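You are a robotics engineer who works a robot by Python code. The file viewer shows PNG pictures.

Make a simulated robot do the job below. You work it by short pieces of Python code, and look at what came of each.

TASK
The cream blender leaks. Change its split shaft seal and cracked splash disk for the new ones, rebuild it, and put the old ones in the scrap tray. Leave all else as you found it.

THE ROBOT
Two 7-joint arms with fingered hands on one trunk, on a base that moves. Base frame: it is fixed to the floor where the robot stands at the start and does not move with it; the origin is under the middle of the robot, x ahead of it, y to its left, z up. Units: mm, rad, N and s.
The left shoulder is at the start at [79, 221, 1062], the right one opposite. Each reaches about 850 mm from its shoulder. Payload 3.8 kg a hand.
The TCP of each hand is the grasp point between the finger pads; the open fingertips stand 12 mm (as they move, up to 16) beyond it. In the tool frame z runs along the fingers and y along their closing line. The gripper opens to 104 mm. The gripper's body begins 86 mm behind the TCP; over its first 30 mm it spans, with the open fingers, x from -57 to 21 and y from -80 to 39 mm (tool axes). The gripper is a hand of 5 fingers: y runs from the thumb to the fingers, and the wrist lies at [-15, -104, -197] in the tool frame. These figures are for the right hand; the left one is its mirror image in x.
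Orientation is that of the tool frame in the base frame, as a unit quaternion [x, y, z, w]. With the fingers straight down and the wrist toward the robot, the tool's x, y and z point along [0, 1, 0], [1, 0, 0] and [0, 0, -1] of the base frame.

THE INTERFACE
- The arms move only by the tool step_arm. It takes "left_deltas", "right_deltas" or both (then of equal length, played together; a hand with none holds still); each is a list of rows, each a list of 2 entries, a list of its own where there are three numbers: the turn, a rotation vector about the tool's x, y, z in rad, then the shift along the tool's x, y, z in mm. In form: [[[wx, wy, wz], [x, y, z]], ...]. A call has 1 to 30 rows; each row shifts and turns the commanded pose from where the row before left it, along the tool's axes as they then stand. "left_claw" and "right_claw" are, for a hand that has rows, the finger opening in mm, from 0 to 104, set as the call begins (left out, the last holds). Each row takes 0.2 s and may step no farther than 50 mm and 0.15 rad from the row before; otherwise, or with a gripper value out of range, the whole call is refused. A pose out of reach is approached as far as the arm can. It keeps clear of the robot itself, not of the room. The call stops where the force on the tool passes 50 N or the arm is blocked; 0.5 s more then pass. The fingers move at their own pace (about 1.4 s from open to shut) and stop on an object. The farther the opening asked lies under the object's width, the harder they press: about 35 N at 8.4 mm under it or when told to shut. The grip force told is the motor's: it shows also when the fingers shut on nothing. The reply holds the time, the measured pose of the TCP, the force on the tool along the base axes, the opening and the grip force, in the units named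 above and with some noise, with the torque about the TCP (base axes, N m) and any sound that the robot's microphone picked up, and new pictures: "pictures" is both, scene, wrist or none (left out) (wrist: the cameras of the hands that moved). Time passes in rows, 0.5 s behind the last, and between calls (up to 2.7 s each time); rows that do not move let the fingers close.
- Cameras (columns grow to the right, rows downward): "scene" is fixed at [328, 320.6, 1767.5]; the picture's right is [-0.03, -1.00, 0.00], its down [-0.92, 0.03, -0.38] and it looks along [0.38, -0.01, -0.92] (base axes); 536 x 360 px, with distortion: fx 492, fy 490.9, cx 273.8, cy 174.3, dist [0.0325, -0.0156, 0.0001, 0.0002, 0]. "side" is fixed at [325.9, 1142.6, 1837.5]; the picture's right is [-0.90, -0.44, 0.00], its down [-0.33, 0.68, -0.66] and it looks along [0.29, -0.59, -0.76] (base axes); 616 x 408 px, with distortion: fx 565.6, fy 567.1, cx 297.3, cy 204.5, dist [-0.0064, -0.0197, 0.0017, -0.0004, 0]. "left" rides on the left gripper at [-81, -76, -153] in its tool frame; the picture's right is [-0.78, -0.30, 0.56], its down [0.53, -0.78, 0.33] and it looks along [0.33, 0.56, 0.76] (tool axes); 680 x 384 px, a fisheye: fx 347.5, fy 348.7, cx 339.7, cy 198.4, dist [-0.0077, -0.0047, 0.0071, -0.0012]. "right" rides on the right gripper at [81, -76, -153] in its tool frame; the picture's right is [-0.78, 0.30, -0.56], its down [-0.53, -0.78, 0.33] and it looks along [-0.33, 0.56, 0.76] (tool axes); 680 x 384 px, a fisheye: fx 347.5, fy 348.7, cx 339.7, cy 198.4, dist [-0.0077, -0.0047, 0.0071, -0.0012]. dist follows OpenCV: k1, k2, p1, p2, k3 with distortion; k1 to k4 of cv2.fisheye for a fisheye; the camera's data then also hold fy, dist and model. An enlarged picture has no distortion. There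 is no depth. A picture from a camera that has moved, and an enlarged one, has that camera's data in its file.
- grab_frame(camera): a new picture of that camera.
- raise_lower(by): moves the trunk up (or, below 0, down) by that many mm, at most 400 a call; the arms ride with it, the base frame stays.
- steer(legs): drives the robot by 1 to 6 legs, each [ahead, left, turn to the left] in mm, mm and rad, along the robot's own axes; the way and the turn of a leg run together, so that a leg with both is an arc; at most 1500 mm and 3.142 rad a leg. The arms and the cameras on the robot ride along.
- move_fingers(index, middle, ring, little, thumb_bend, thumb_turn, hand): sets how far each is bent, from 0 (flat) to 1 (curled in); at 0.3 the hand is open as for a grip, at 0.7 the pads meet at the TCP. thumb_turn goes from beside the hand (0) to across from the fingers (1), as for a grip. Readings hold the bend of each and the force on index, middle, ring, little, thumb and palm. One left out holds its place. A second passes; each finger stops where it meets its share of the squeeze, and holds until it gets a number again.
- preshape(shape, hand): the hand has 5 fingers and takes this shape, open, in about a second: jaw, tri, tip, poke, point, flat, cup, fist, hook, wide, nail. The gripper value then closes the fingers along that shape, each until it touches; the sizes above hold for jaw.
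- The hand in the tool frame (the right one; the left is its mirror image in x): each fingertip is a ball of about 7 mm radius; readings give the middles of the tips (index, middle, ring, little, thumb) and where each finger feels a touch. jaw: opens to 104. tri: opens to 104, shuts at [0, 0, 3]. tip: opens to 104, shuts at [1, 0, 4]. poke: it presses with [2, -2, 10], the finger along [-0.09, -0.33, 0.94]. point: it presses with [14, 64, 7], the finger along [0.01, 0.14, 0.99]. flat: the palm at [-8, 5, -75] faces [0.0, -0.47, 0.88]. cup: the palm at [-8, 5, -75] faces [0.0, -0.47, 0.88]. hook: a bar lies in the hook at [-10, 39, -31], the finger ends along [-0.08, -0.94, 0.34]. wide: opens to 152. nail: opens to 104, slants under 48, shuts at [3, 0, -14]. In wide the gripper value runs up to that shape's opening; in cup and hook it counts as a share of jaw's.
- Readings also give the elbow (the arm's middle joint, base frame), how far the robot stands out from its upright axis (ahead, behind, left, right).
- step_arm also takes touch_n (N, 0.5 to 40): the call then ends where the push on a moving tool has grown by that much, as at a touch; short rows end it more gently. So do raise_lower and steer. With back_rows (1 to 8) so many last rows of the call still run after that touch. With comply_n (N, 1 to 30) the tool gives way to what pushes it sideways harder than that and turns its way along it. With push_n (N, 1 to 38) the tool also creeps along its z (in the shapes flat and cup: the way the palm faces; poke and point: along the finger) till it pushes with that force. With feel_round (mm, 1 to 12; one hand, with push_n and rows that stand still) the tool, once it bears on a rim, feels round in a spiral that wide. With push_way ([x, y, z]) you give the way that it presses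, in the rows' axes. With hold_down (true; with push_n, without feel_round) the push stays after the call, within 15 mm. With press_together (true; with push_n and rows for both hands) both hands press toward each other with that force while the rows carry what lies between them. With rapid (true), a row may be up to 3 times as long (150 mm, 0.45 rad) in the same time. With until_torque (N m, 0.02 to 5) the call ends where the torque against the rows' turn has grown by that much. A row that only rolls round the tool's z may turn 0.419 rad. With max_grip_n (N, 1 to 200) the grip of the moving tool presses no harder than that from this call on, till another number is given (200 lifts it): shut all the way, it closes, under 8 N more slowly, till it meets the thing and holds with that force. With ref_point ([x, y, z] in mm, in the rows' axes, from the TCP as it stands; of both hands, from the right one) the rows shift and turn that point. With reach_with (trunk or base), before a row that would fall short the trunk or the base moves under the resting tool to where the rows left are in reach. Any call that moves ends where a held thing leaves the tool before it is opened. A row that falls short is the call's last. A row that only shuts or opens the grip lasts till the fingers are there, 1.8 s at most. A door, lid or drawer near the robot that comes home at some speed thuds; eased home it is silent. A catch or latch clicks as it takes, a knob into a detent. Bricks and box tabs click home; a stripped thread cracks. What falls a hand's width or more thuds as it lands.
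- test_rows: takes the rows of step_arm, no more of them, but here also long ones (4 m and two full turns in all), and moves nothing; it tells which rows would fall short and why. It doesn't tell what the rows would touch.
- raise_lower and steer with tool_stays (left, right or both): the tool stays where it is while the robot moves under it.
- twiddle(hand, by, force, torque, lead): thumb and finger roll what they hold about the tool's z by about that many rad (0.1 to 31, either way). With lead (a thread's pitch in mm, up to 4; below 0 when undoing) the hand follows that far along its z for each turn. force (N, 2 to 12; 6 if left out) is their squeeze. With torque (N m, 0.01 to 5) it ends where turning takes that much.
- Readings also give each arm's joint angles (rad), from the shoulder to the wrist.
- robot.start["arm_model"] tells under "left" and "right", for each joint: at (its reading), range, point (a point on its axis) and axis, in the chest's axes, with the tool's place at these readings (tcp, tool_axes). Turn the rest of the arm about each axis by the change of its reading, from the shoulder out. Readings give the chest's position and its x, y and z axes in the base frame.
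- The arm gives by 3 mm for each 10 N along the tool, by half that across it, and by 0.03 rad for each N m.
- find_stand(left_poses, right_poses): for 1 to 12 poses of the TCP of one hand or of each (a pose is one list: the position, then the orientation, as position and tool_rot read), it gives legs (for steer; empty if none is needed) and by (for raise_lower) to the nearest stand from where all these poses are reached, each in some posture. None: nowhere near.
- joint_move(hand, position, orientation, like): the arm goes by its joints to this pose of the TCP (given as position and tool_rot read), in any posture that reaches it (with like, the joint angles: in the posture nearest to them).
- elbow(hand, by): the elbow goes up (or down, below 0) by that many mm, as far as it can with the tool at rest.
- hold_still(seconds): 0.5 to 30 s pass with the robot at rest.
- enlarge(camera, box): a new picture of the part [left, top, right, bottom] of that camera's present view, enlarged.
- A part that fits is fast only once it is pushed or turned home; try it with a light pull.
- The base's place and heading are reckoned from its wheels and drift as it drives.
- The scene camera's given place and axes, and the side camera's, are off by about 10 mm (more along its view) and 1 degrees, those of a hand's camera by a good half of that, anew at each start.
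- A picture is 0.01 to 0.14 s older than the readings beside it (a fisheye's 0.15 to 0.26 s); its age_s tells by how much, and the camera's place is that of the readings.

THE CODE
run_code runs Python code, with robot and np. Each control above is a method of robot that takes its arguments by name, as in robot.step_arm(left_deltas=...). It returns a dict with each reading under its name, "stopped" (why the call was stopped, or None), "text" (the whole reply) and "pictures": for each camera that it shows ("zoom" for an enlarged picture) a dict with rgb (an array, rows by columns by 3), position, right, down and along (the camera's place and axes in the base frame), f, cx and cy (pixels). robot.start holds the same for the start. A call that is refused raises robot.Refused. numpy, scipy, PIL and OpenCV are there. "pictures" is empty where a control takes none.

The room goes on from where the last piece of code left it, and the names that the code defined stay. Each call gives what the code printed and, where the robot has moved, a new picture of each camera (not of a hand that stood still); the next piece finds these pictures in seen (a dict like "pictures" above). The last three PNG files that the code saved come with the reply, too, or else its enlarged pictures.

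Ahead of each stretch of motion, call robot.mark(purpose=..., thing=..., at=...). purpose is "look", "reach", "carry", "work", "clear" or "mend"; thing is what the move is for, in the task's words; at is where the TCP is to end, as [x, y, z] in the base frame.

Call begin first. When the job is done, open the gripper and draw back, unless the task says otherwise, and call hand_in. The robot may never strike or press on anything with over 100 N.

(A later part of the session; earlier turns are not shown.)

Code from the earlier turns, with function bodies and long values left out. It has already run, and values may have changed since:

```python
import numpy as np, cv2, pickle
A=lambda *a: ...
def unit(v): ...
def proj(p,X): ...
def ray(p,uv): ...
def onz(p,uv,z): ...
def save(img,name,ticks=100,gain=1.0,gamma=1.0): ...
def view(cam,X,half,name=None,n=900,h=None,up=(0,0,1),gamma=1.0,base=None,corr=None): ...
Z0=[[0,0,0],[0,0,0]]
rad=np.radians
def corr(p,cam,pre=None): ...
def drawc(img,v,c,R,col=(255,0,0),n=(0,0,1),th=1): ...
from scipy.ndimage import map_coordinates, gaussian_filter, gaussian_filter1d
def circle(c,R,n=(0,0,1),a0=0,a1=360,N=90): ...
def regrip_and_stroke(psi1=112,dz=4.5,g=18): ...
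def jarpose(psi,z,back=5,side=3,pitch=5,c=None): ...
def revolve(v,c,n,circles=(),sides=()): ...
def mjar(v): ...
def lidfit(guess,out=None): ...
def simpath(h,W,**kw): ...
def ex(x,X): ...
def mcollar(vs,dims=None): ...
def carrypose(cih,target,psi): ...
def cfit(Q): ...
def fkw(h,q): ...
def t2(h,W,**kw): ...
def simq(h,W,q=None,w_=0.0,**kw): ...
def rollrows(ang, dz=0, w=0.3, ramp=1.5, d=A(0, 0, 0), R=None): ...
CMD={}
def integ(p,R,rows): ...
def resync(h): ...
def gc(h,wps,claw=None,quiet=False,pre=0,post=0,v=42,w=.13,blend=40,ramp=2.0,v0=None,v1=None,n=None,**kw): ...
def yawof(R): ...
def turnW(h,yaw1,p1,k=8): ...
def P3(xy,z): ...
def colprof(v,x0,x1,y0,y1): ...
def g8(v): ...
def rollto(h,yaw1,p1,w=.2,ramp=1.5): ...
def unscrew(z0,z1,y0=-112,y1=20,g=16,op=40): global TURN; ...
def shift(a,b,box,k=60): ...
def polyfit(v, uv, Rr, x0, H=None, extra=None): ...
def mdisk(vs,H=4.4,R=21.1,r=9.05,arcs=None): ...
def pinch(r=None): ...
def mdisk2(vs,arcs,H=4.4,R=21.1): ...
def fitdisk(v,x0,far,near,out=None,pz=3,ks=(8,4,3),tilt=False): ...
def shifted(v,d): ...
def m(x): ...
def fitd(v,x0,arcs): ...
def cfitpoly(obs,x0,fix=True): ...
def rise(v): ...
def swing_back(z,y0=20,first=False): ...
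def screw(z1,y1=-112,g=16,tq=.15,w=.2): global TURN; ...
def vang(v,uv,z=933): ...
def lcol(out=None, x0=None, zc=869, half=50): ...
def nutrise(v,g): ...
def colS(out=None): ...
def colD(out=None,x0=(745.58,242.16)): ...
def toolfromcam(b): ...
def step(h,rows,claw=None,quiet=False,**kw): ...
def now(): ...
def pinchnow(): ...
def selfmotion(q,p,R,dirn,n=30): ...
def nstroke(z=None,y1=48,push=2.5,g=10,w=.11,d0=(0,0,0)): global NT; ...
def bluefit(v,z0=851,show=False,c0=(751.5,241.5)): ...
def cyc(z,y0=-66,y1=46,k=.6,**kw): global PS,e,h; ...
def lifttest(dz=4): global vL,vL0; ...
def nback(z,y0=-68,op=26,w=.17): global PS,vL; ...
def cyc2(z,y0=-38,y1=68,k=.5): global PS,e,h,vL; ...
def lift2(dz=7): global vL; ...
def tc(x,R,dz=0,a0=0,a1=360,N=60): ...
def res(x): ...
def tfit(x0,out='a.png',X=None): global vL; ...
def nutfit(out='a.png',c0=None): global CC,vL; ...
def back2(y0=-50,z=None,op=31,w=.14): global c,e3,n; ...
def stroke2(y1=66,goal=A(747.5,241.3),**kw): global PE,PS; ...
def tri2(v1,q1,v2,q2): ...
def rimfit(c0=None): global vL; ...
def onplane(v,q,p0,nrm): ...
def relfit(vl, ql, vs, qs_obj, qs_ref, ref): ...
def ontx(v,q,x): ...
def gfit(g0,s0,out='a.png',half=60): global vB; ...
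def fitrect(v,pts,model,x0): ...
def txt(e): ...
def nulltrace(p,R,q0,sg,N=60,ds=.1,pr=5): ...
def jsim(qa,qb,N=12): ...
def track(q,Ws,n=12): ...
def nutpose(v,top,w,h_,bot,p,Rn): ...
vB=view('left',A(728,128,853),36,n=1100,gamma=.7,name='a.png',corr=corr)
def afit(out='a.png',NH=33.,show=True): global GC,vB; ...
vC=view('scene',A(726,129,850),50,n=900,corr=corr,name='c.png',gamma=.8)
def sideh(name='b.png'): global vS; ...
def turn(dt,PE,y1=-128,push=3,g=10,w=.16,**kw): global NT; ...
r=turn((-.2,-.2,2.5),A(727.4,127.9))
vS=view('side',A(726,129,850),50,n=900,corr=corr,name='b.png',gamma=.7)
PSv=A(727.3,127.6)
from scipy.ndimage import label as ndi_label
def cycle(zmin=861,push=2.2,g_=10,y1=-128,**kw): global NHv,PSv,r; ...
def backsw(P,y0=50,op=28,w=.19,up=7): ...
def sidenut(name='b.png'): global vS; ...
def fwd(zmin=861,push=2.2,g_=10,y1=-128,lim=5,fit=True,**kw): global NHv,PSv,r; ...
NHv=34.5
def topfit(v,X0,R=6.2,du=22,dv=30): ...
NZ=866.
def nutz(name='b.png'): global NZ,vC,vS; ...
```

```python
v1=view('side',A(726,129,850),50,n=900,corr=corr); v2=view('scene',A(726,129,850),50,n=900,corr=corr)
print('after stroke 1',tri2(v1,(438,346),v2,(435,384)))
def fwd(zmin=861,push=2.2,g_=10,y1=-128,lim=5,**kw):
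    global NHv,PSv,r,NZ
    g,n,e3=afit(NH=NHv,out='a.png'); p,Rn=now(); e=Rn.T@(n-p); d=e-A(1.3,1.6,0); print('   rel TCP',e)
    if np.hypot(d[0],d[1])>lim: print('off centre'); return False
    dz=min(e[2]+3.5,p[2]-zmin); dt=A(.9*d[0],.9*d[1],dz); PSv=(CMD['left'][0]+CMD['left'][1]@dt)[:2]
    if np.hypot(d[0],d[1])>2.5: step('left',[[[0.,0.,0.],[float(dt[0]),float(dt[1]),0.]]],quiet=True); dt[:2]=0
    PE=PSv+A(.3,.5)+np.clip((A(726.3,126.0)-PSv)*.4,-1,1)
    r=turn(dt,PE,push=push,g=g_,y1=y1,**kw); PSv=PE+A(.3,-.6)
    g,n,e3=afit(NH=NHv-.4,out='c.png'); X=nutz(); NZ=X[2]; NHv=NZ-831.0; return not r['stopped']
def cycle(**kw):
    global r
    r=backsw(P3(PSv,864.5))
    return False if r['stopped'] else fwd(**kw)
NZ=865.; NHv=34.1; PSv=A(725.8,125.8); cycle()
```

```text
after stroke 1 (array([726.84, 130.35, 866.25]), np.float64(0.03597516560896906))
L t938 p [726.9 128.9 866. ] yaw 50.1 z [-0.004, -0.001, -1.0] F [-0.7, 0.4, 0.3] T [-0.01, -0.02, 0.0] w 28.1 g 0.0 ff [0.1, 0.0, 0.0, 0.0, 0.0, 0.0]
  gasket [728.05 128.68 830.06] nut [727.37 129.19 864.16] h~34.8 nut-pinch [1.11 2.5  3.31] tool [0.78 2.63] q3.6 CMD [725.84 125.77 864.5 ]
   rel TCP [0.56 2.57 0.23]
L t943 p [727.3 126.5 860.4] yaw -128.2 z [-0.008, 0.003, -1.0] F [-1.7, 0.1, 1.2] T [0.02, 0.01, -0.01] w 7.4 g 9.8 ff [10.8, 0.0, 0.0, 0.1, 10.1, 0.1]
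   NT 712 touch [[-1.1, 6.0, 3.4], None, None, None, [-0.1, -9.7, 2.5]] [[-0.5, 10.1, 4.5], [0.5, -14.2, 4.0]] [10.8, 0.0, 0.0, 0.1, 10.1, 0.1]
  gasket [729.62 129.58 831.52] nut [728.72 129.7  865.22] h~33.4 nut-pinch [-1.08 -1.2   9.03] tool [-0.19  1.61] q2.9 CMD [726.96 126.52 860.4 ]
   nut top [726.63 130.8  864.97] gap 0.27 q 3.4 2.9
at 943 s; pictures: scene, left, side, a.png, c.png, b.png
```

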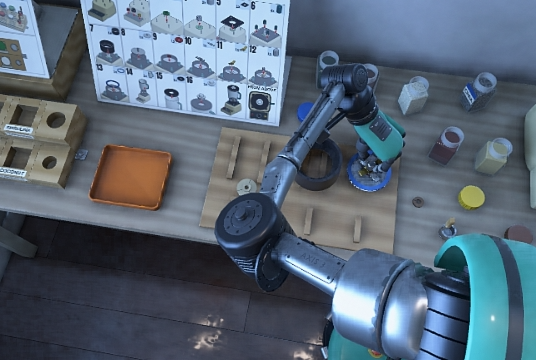

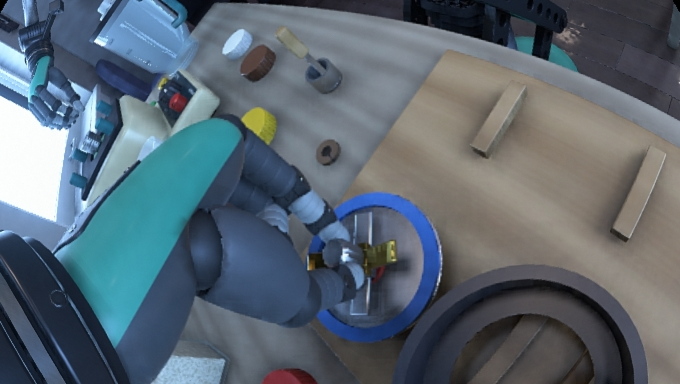

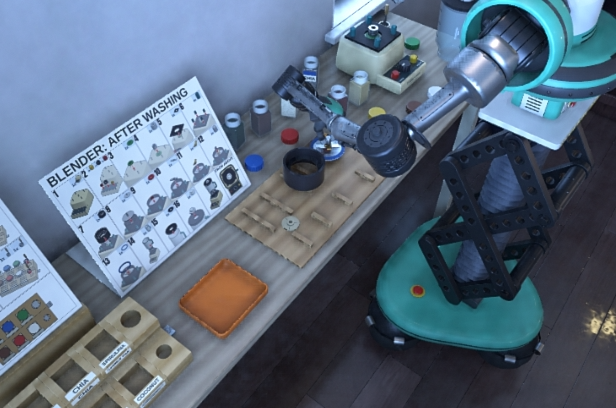

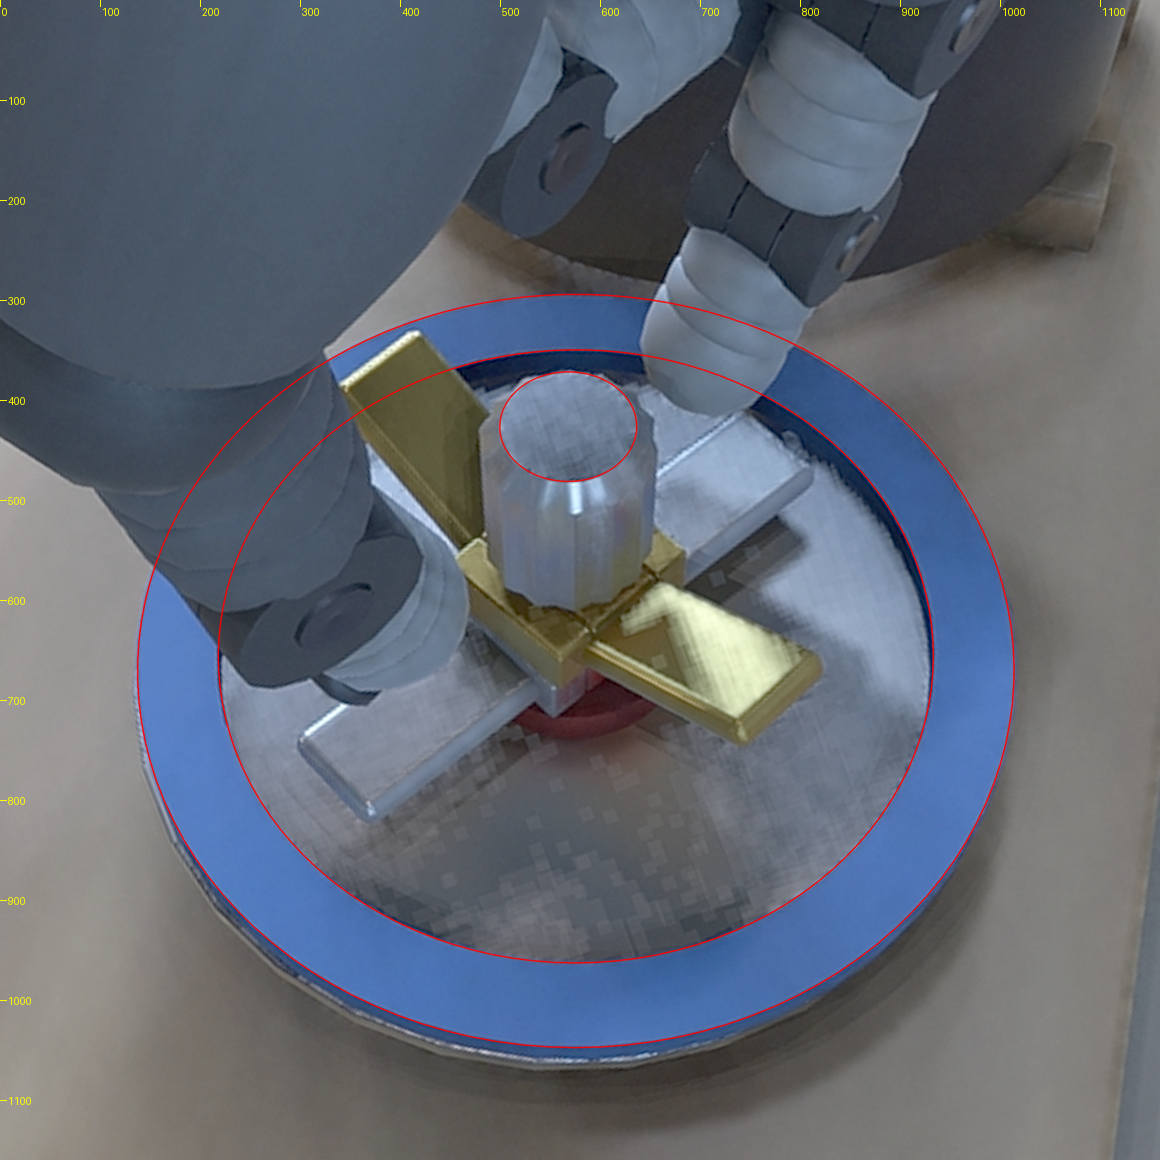

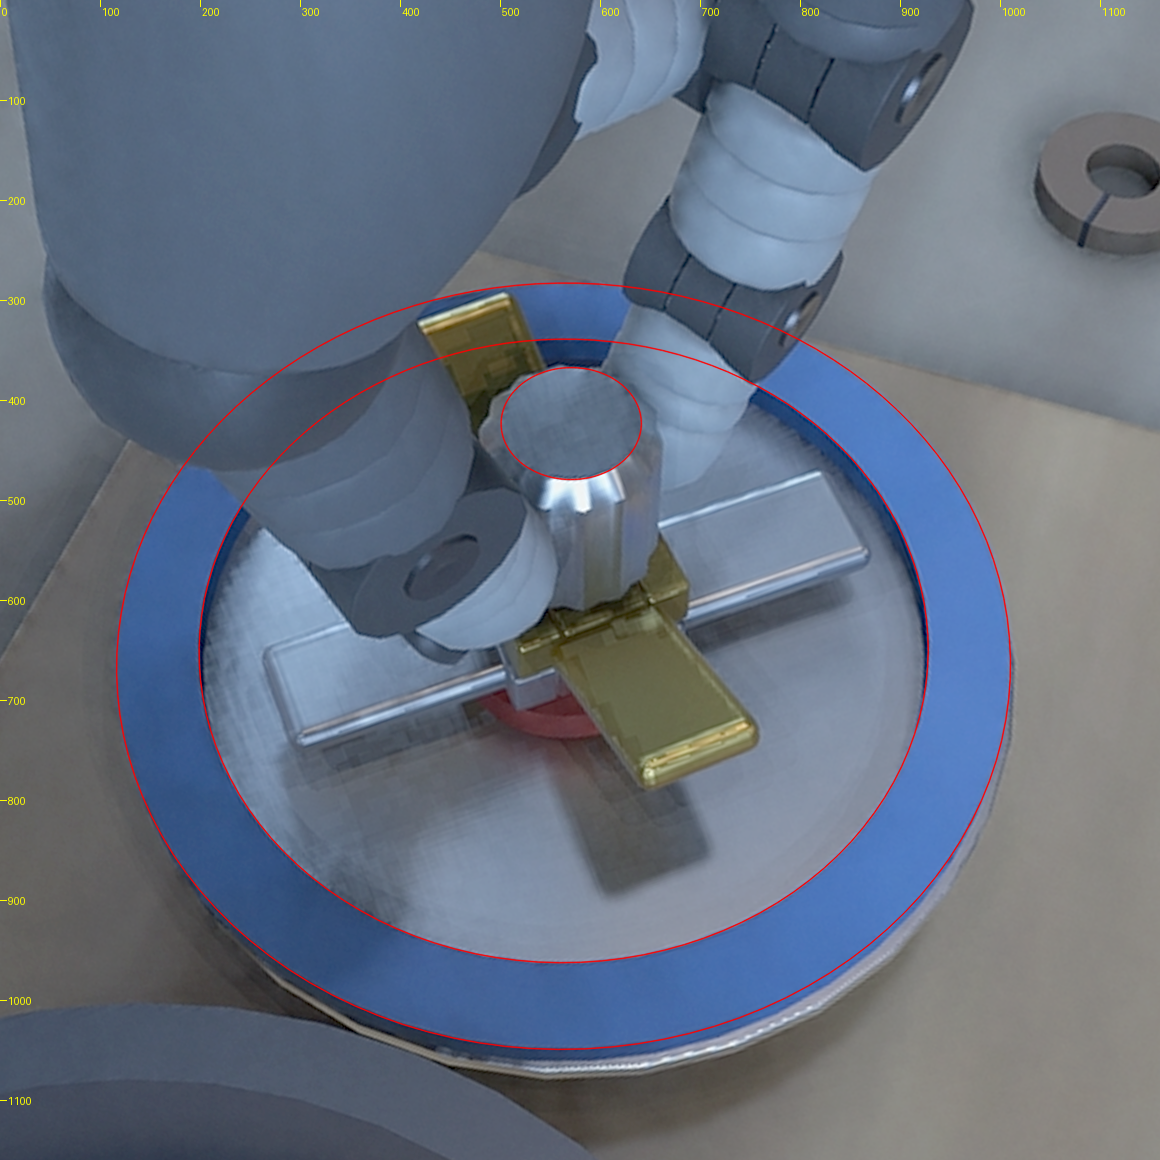

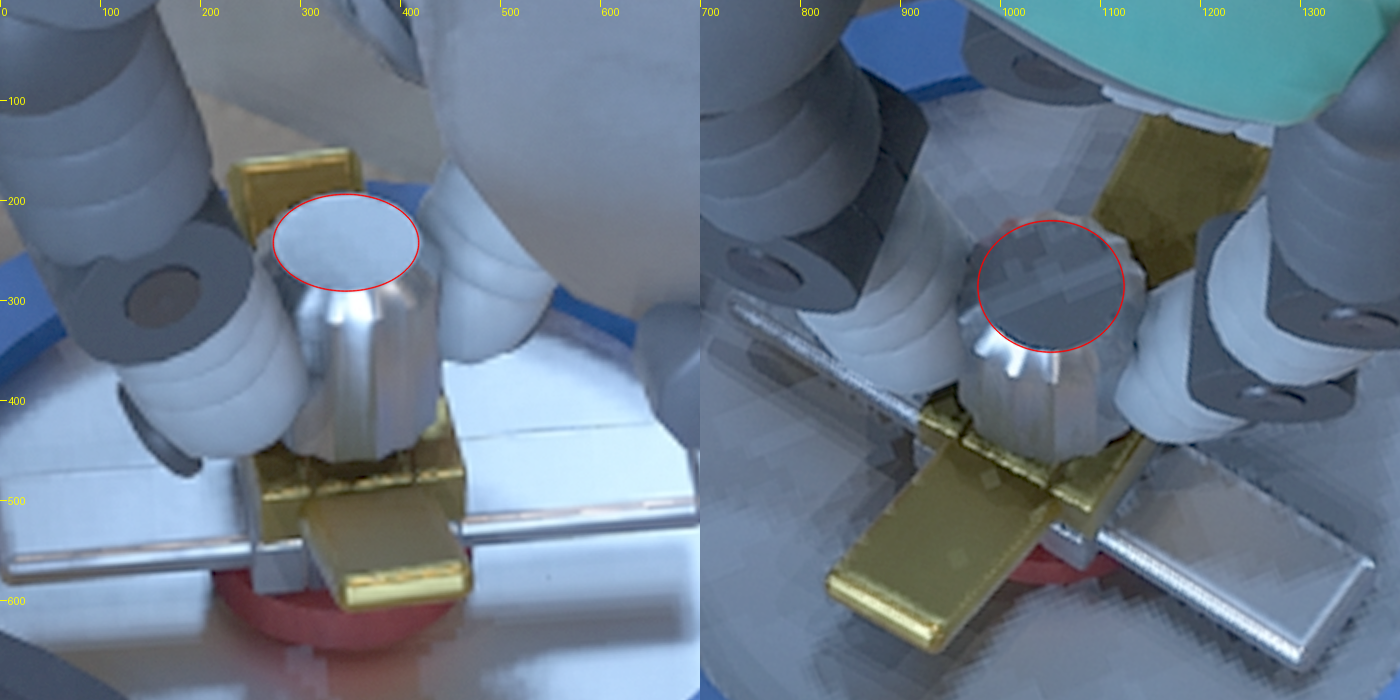

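```python
for k in range(3):
    ok=cycle()
    if not ok or np.hypot(*r['left_wrist_force'][:2])>6: break
```

```text
L t949 p [727.6 127.2 863.3] yaw 50.2 z [-0.002, 0.005, -1.0] F [0.4, 0.8, 0.4] T [-0.03, 0.01, 0.01] w 27.8 g 0.0 ff [0.0, 0.1, 0.0, 0.1, 0.1, 0.0]
  gasket [728.31 129.38 830.07] nut [727.46 129.77 864.04] h~34.6 nut-pinch [-0.17  2.35  5.33] tool [1.68 1.69] q3.5 CMD [727.29 125.9  864.5 ]
   rel TCP [ 1.76  1.97 -1.46]
L t954 p [728.2 128.9 859.4] yaw -127.9 z [0.001, 0.002, -1.0] F [0.0, 0.6, 2.1] T [-0.06, 0.0, 0.0] w 14.2 g 9.7 ff [8.8, 0.1, 0.0, 0.0, 9.3, 0.1]
   NT 890 touch [[-1.1, 8.3, 3.2], None, None, None, [-0.7, -7.5, 1.2]] [[-1.4, 11.9, 2.9], [0.2, -13.6, 1.7]] [8.8, 0.1, 0.0, 0.0, 9.3, 0.1]
  gasket [729.79 128.79 831.35] nut [728.87 129.02 864.92] h~33.1 nut-pinch [-0.41 -2.17  7.91] tool [0.95 1.97] q3.1 CMD [727.13 126.75 858.77]
   nut top [726.33 130.47 865.2 ] gap 0.01 q 3.4 3.0
L t959 p [728.4 128.5 865.5] yaw 50.1 z [-0.004, 0.008, -1.0] F [0.8, -0.1, -0.1] T [0.0, -0.01, 0.02] w 31.5 g 0.1 ff [0.0, 0.0, 0.0, 0.0, 0.0, 0.0]
  gasket [728.71 130.22 831.06] nut [727.91 130.04 865.27] h~34.1 nut-pinch [0.58 1.42 4.27] tool [0.5  1.45] q3.5 CMD [727.46 126.13 864.5 ]
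   rel TCP [ 0.59  1.33 -1.01]
L t964 p [728.3 126.3 859.9] yaw -127.9 z [-0.004, 0.001, -1.0] F [-2.9, -0.6, 1.6] T [-0.02, 0.0, 0.0] w 10.6 g 9.5 ff [10.7, 0.0, 0.0, 0.0, 11.4, 0.1]
   NT 1068 touch [[-0.5, 5.9, 4.3], None, None, None, [-2.2, -10.4, 4.7]] [[-1.4, 10.3, 3.9], [-2.1, -13.7, 3.2]] [10.7, 0.0, 0.0, 0.0, 11.4, 0.1]
  gasket [729.55 129.42 832.17] nut [728.84 130.12 865.97] h~32.8 nut-pinch [ 0.68 -1.32  9.17] tool [1.27 0.62] q3.1 CMD [727.49 126.23 859.42]
   nut top [726.48 130.88 864.75] gap 0.01 q 3.3 3.0
L t970 p [726.8 128.3 865. ] yaw 50.2 z [-0.003, -0.001, -1.0] F [0.3, 0.7, 0.1] T [-0.02, 0.03, 0.0] w 27.6 g 0.0 ff [0.0, 0.1, 0.1, 0.1, 0.0, 0.0]
  gasket [726.45 128.15 830.63] nut [725.83 128.1  864.38] h~33.8 nut-pinch [-2.11  0.93  4.36] tool [ 2.25 -0.65] q3.6 CMD [727.83 125.6  864.5 ]
   rel TCP [ 2.03 -0.73 -0.91]
L t975 p [725.7 127.3 860.9] yaw -127.8 z [-0.004, -0.007, -1.0] F [-2.1, 2.0, 2.1] T [-0.04, 0.0, 0.03] w 12.8 g 10.2 ff [9.3, 0.0, 0.0, 0.1, 9.7, 0.0]
   NT 1246 touch [[-1.1, 7.7, 6.4], None, None, None, [-0.1, -7.3, 1.5]] [[-1.4, 9.7, 2.8], [-0.8, -13.1, 2.0]] [9.3, 0.0, 0.0, 0.1, 9.7, 0.0]
  gasket [729.87 127.23 834.43] nut [731.22 127.84 867.78] h~32.8 nut-pinch [ 3.2  -3.98 10.1 ] tool [4.89 1.17] q3.6 CMD [726.39 125.56 860.27]
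   nut top [728.77 127.77 865.86] gap 0.25 q 3.4 2.8
at 975 s; pictures: scene, left, side, a.png, c.png, b.png
```

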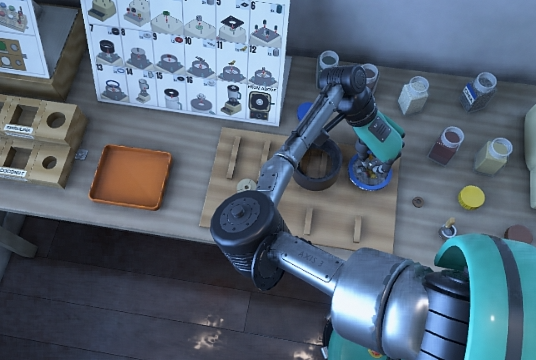

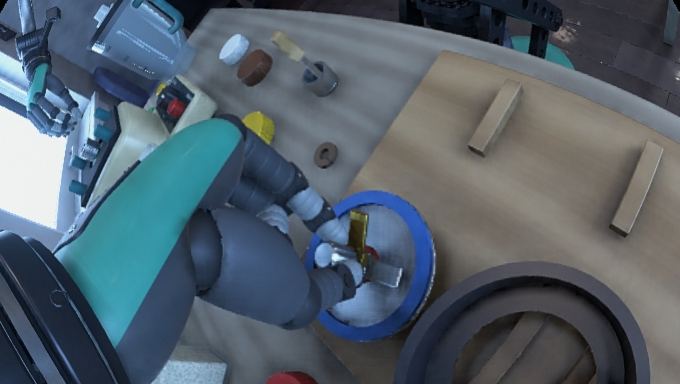

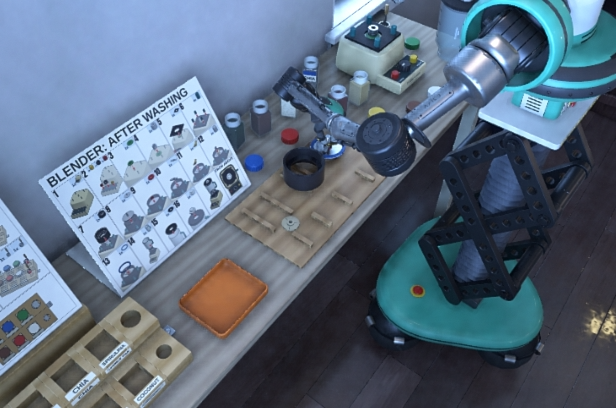

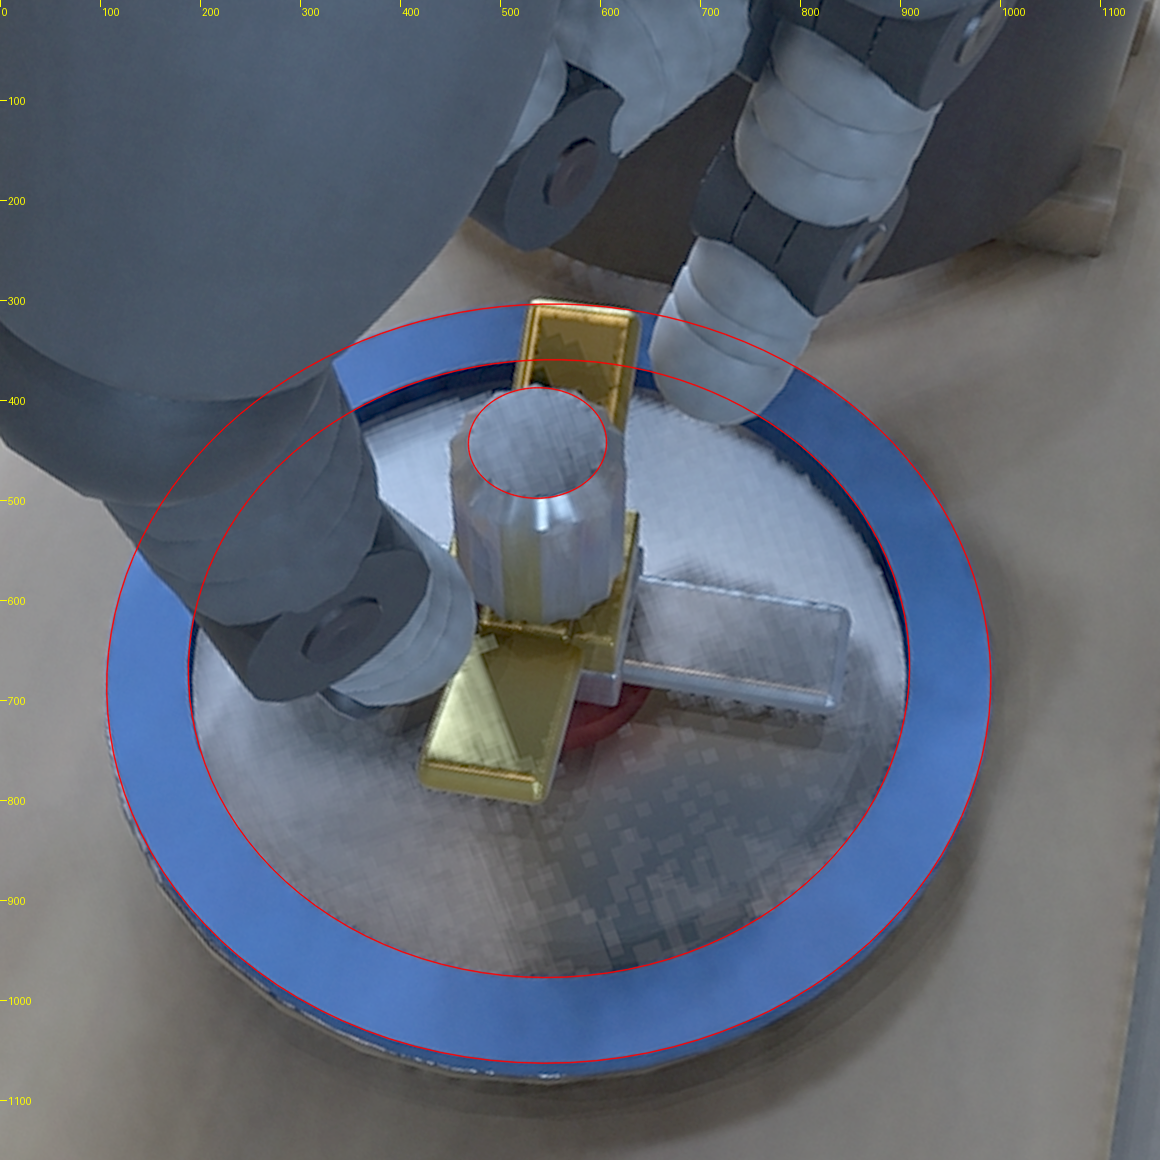

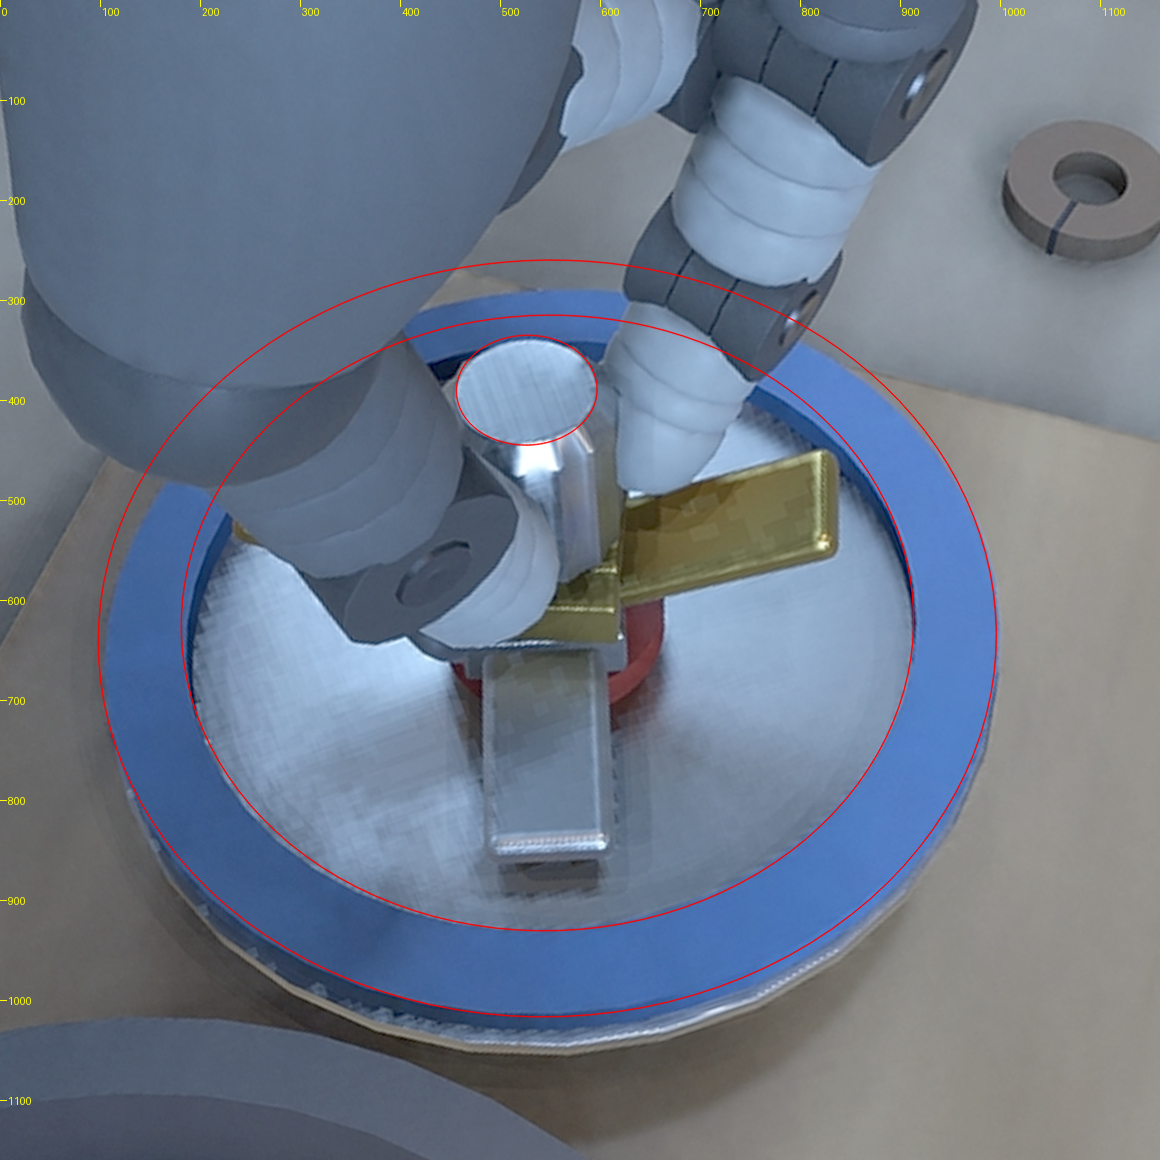

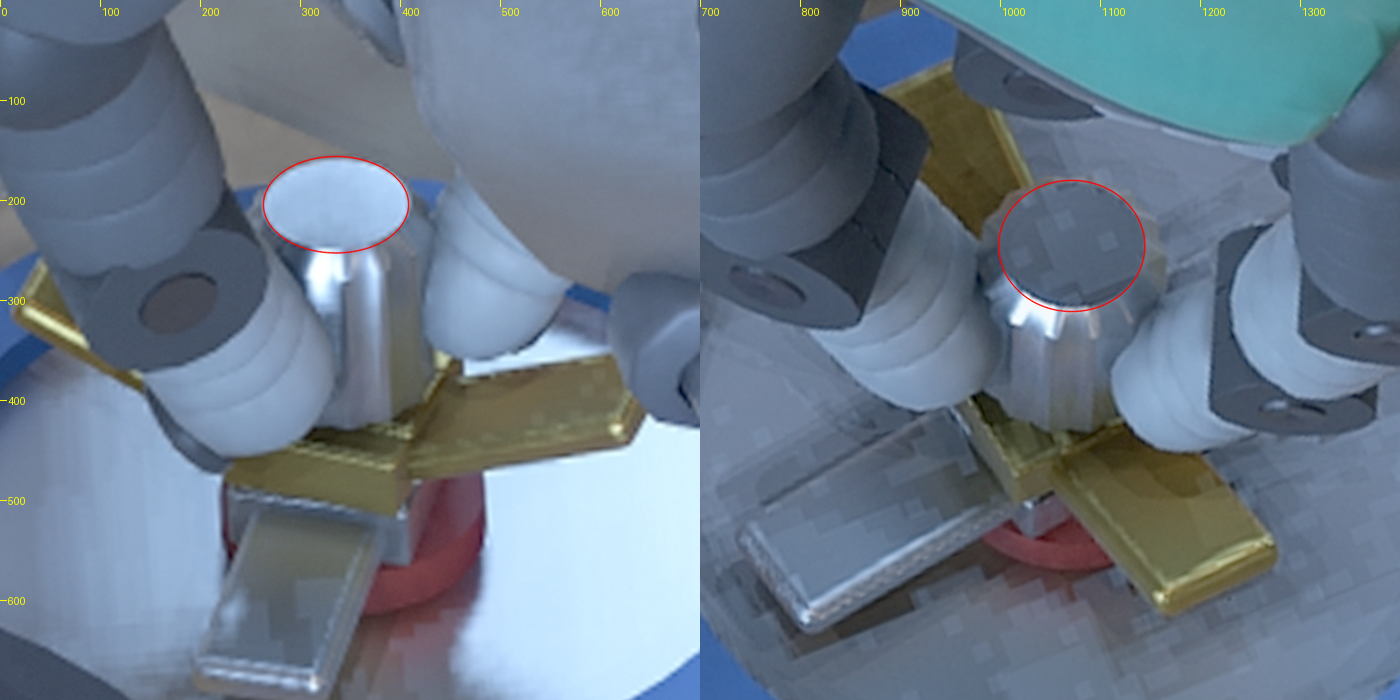

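```python
R=CMD['left'][1]; d=R.T@A(-2.2,1.6,0)
r=step('left',[[[0,0,0],[d[0]/2,d[1]/2,0]]]*2,quiet=True)
PSv=A(725.3,126.0); NZ=864.5; NHv=33.6; GC=A(727.5,129,831.5)
r=backsw(P3(PSv,865.5))
g,n,e3=afit(NH=NHv,out='a.png'); p,Rn=now(); print(Rn.T@(n-p))
vS=view('side',A(726,130,845),55,n=900,corr=corr,name='b.png',gamma=.7)
```

```text
L t981 p [724.7 126.3 863.8] yaw 50.2 z [-0.002, 0.005, -1.0] F [0.2, 0.2, -0.4] T [0.0, 0.03, -0.02] w 29.1 g 0.0 ff [0.0, 0.1, 0.1, 0.1, 0.0, 0.1]
  gasket [728.11 127.52 831.7 ] nut [728.36 127.76 865.3 ] h~33.9 nut-pinch [2.99 1.13 4.37] tool [-1.53  2.78] q3.3 CMD [725.34 125.98 865.5 ]
[-1.75  3.04 -0.68]
at 981 s; pictures: scene, left, side, a.png, b.png
```

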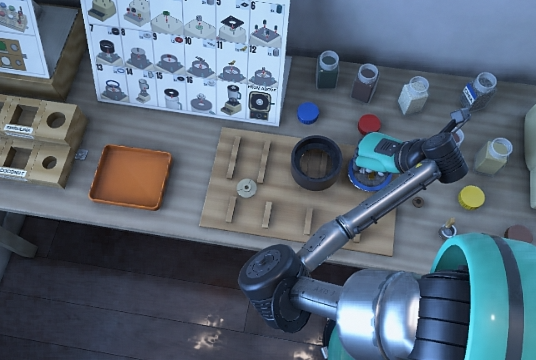

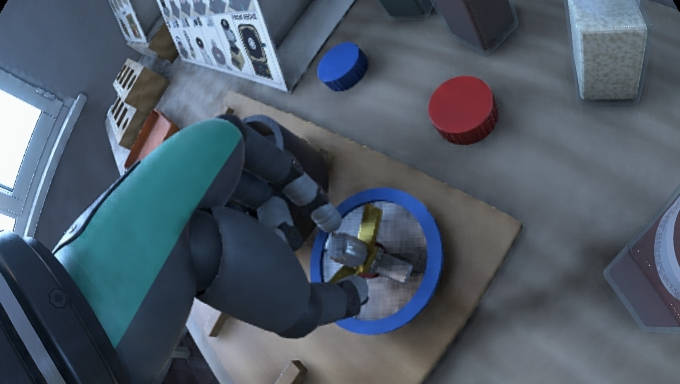

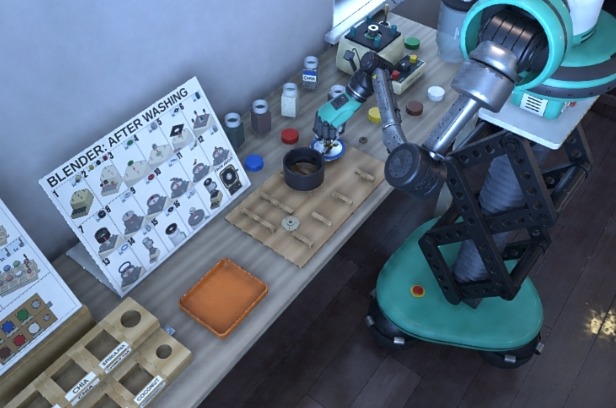

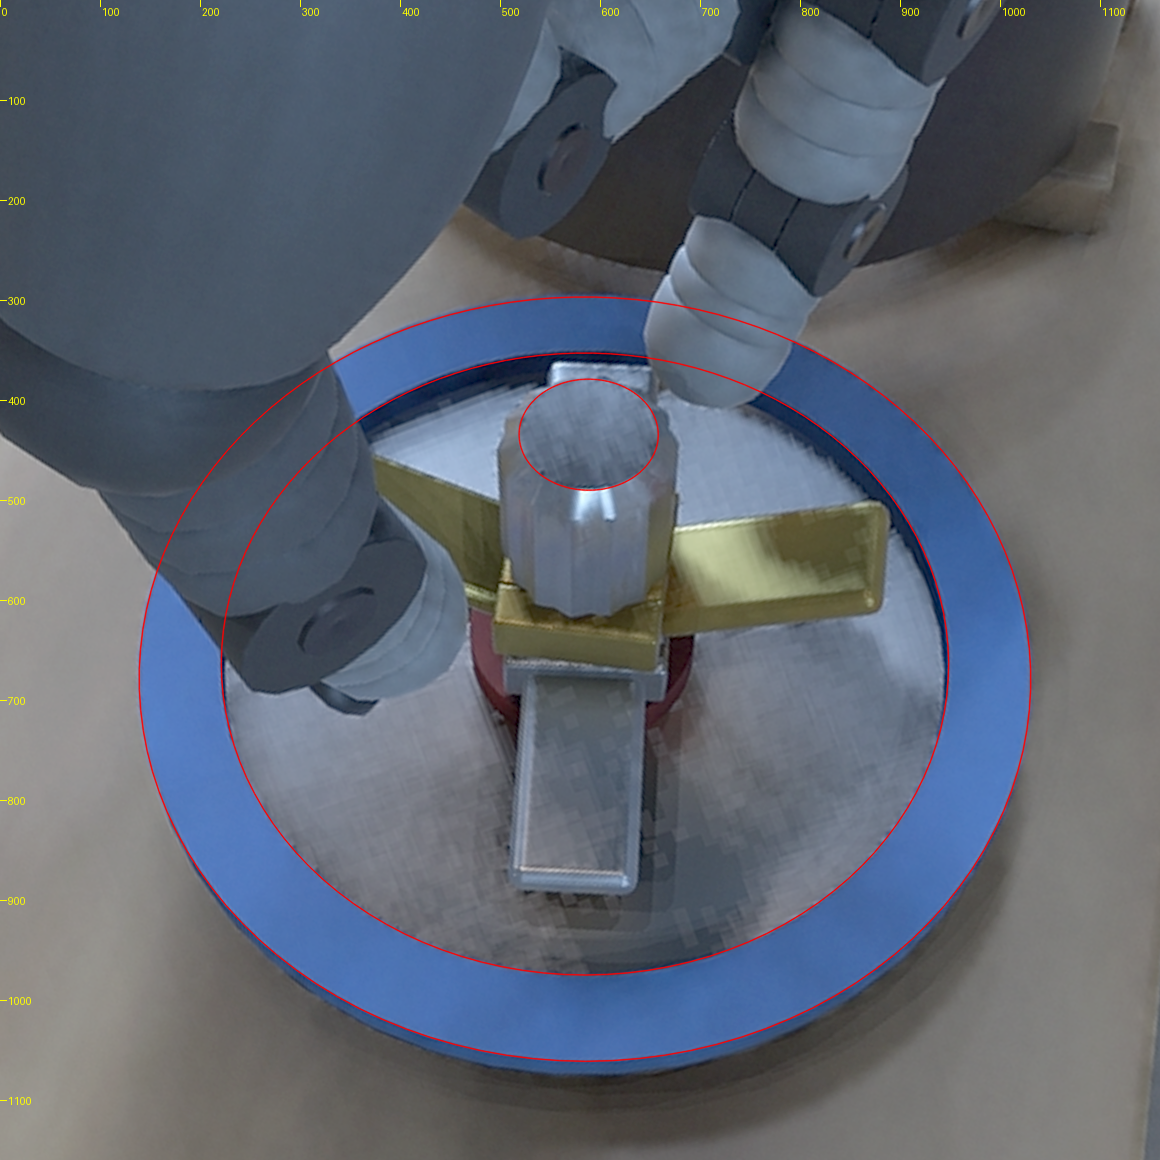

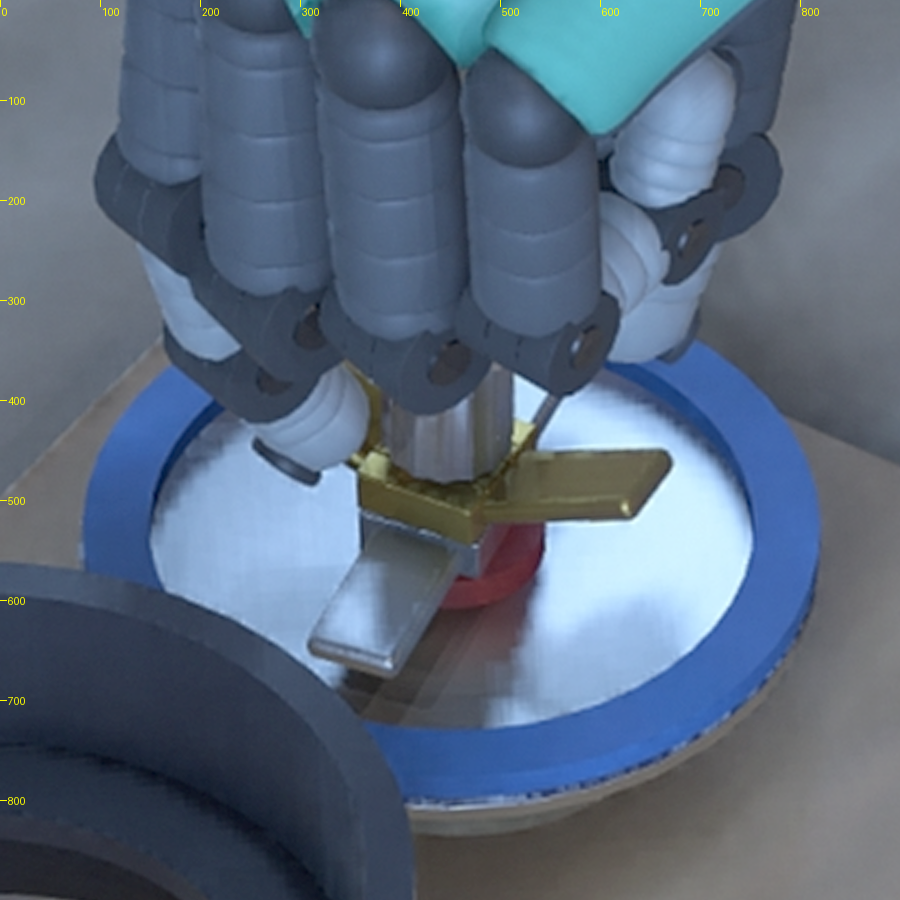

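```python
print(r['left_joint angles'],r['left_elbow'])
def bladeang(v,g):
    im=gaussian_filter(v['rgb'].astype(float),(2,2,0)); ye=(im[...,0]+im[...,1]-2*im[...,2])/(im.sum(2)+20); best=(-9,)
    az=np.degrees(np.arctan2(g[1]-v['position'][1],g[0]-v['position'][0]))
    for a in np.arange(az+90,az+270,1.):
        u=A(np.cos(rad(a)),np.sin(rad(a)),0); w=A(-u[1],u[0],0)
        def m(off): 
            P=A([g+u*rr+w*o+A(0,0,10.3+(rr-8)*.36) for rr in (14,18,22,26) for o in off]); q=proj(v,P); return map_coordinates(ye,[q[:,1],q[:,0]],order=1).mean()
        s=m((-3.5,0,3.5))-m((-8,8))
        if s>best[0]: best=(s,a)
    return (best[1]+90)%180-90
def fwd(zmin=861.5,zt=1.2,push=2.2,g_=9,y1=-128,lim=5,goal=A(724.8,126.3),**kw):
    global NHv,PSv,r,NZ
    g,n,e3=afit(NH=NHv,out='a.png'); p,Rn=now(); e=Rn.T@(n-p); d=e-A(1.1,1.4,0); a0=bladeang(vB,g); print('   rel TCP',e)
    if np.hypot(d[0],d[1])>lim: print('off centre'); return False
    dz=min(e[2]+zt,p[2]-zmin); dt=A(.9*d[0],.9*d[1],dz); PSv=(CMD['left'][0]+CMD['left'][1]@dt)[:2]
    if np.hypot(d[0],d[1])>2.5: step('left',[[[0.,0.,0.],[float(dt[0]),float(dt[1]),0.]]],quiet=True); dt[:2]=0
    PE=PSv+np.clip((goal-PSv)*.8,-2.5,2.5)
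    r=turn(dt,PE,push=push,g=g_,y1=y1,**kw); PSv=PE+A(.5,-.5)
    g,n,e3=afit(NH=NHv-.3,out='c.png'); a1=bladeang(vB,g); X=nutz(); print('   gold',round(a0),'->',round(a1),'turned',round((a1-a0+150)%180-150),'elbow',r['left_elbow'][2]); NZ=min(NZ,X[2]); NHv-=.33; return not r['stopped']
def cycle(**kw):
    global r
    r=backsw(P3(PSv,865.5))
    return False if r['stopped'] else fwd(**kw)
fwd()
```

```text
[0.117, 0.784, -0.553, 2.147, 0.058, -1.873, 1.756] [459.3, 326.2, 1039.3]
  gasket [728.12 127.55 831.66] nut [728.36 128.01 865.26] h~34.2 nut-pinch [2.98 1.38 4.33] tool [-1.36  2.97] q3.2 CMD [725.34 125.98 865.5 ]
   rel TCP [-1.58  3.23 -0.63]
L t988 p [726.4 128.5 859.5] yaw -127.9 z [0.002, -0.001, -1.0] F [-2.1, 1.3, 0.8] T [-0.01, 0.02, -0.01] w 12.4 g 8.2 ff [7.3, 0.0, 0.0, 0.0, 8.0, 0.0]
   NT 1424 touch [[0.5, 7.8, 3.1], None, None, None, [0.7, -8.3, 1.9]] [[-0.1, 11.2, 3.4], [-1.0, -12.0, 2.3]] [7.3, 0.0, 0.0, 0.0, 8.0, 0.0]
  gasket [728.81 126.11 833.12] nut [729.27 127.32 866.42] h~31.9 nut-pinch [ 1.92 -3.02  8.43] tool [3.31 1.2 ] q3.3 CMD [725.74 126.18 859.5 ]
   nut top [727.28 128.55 864.6 ] gap 0.31 q 3.5 2.9
   gold -1 -> -8 turned -7 elbow 1120.0
at 989 s; pictures: scene, left, side, a.png, c.png, b.png
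```

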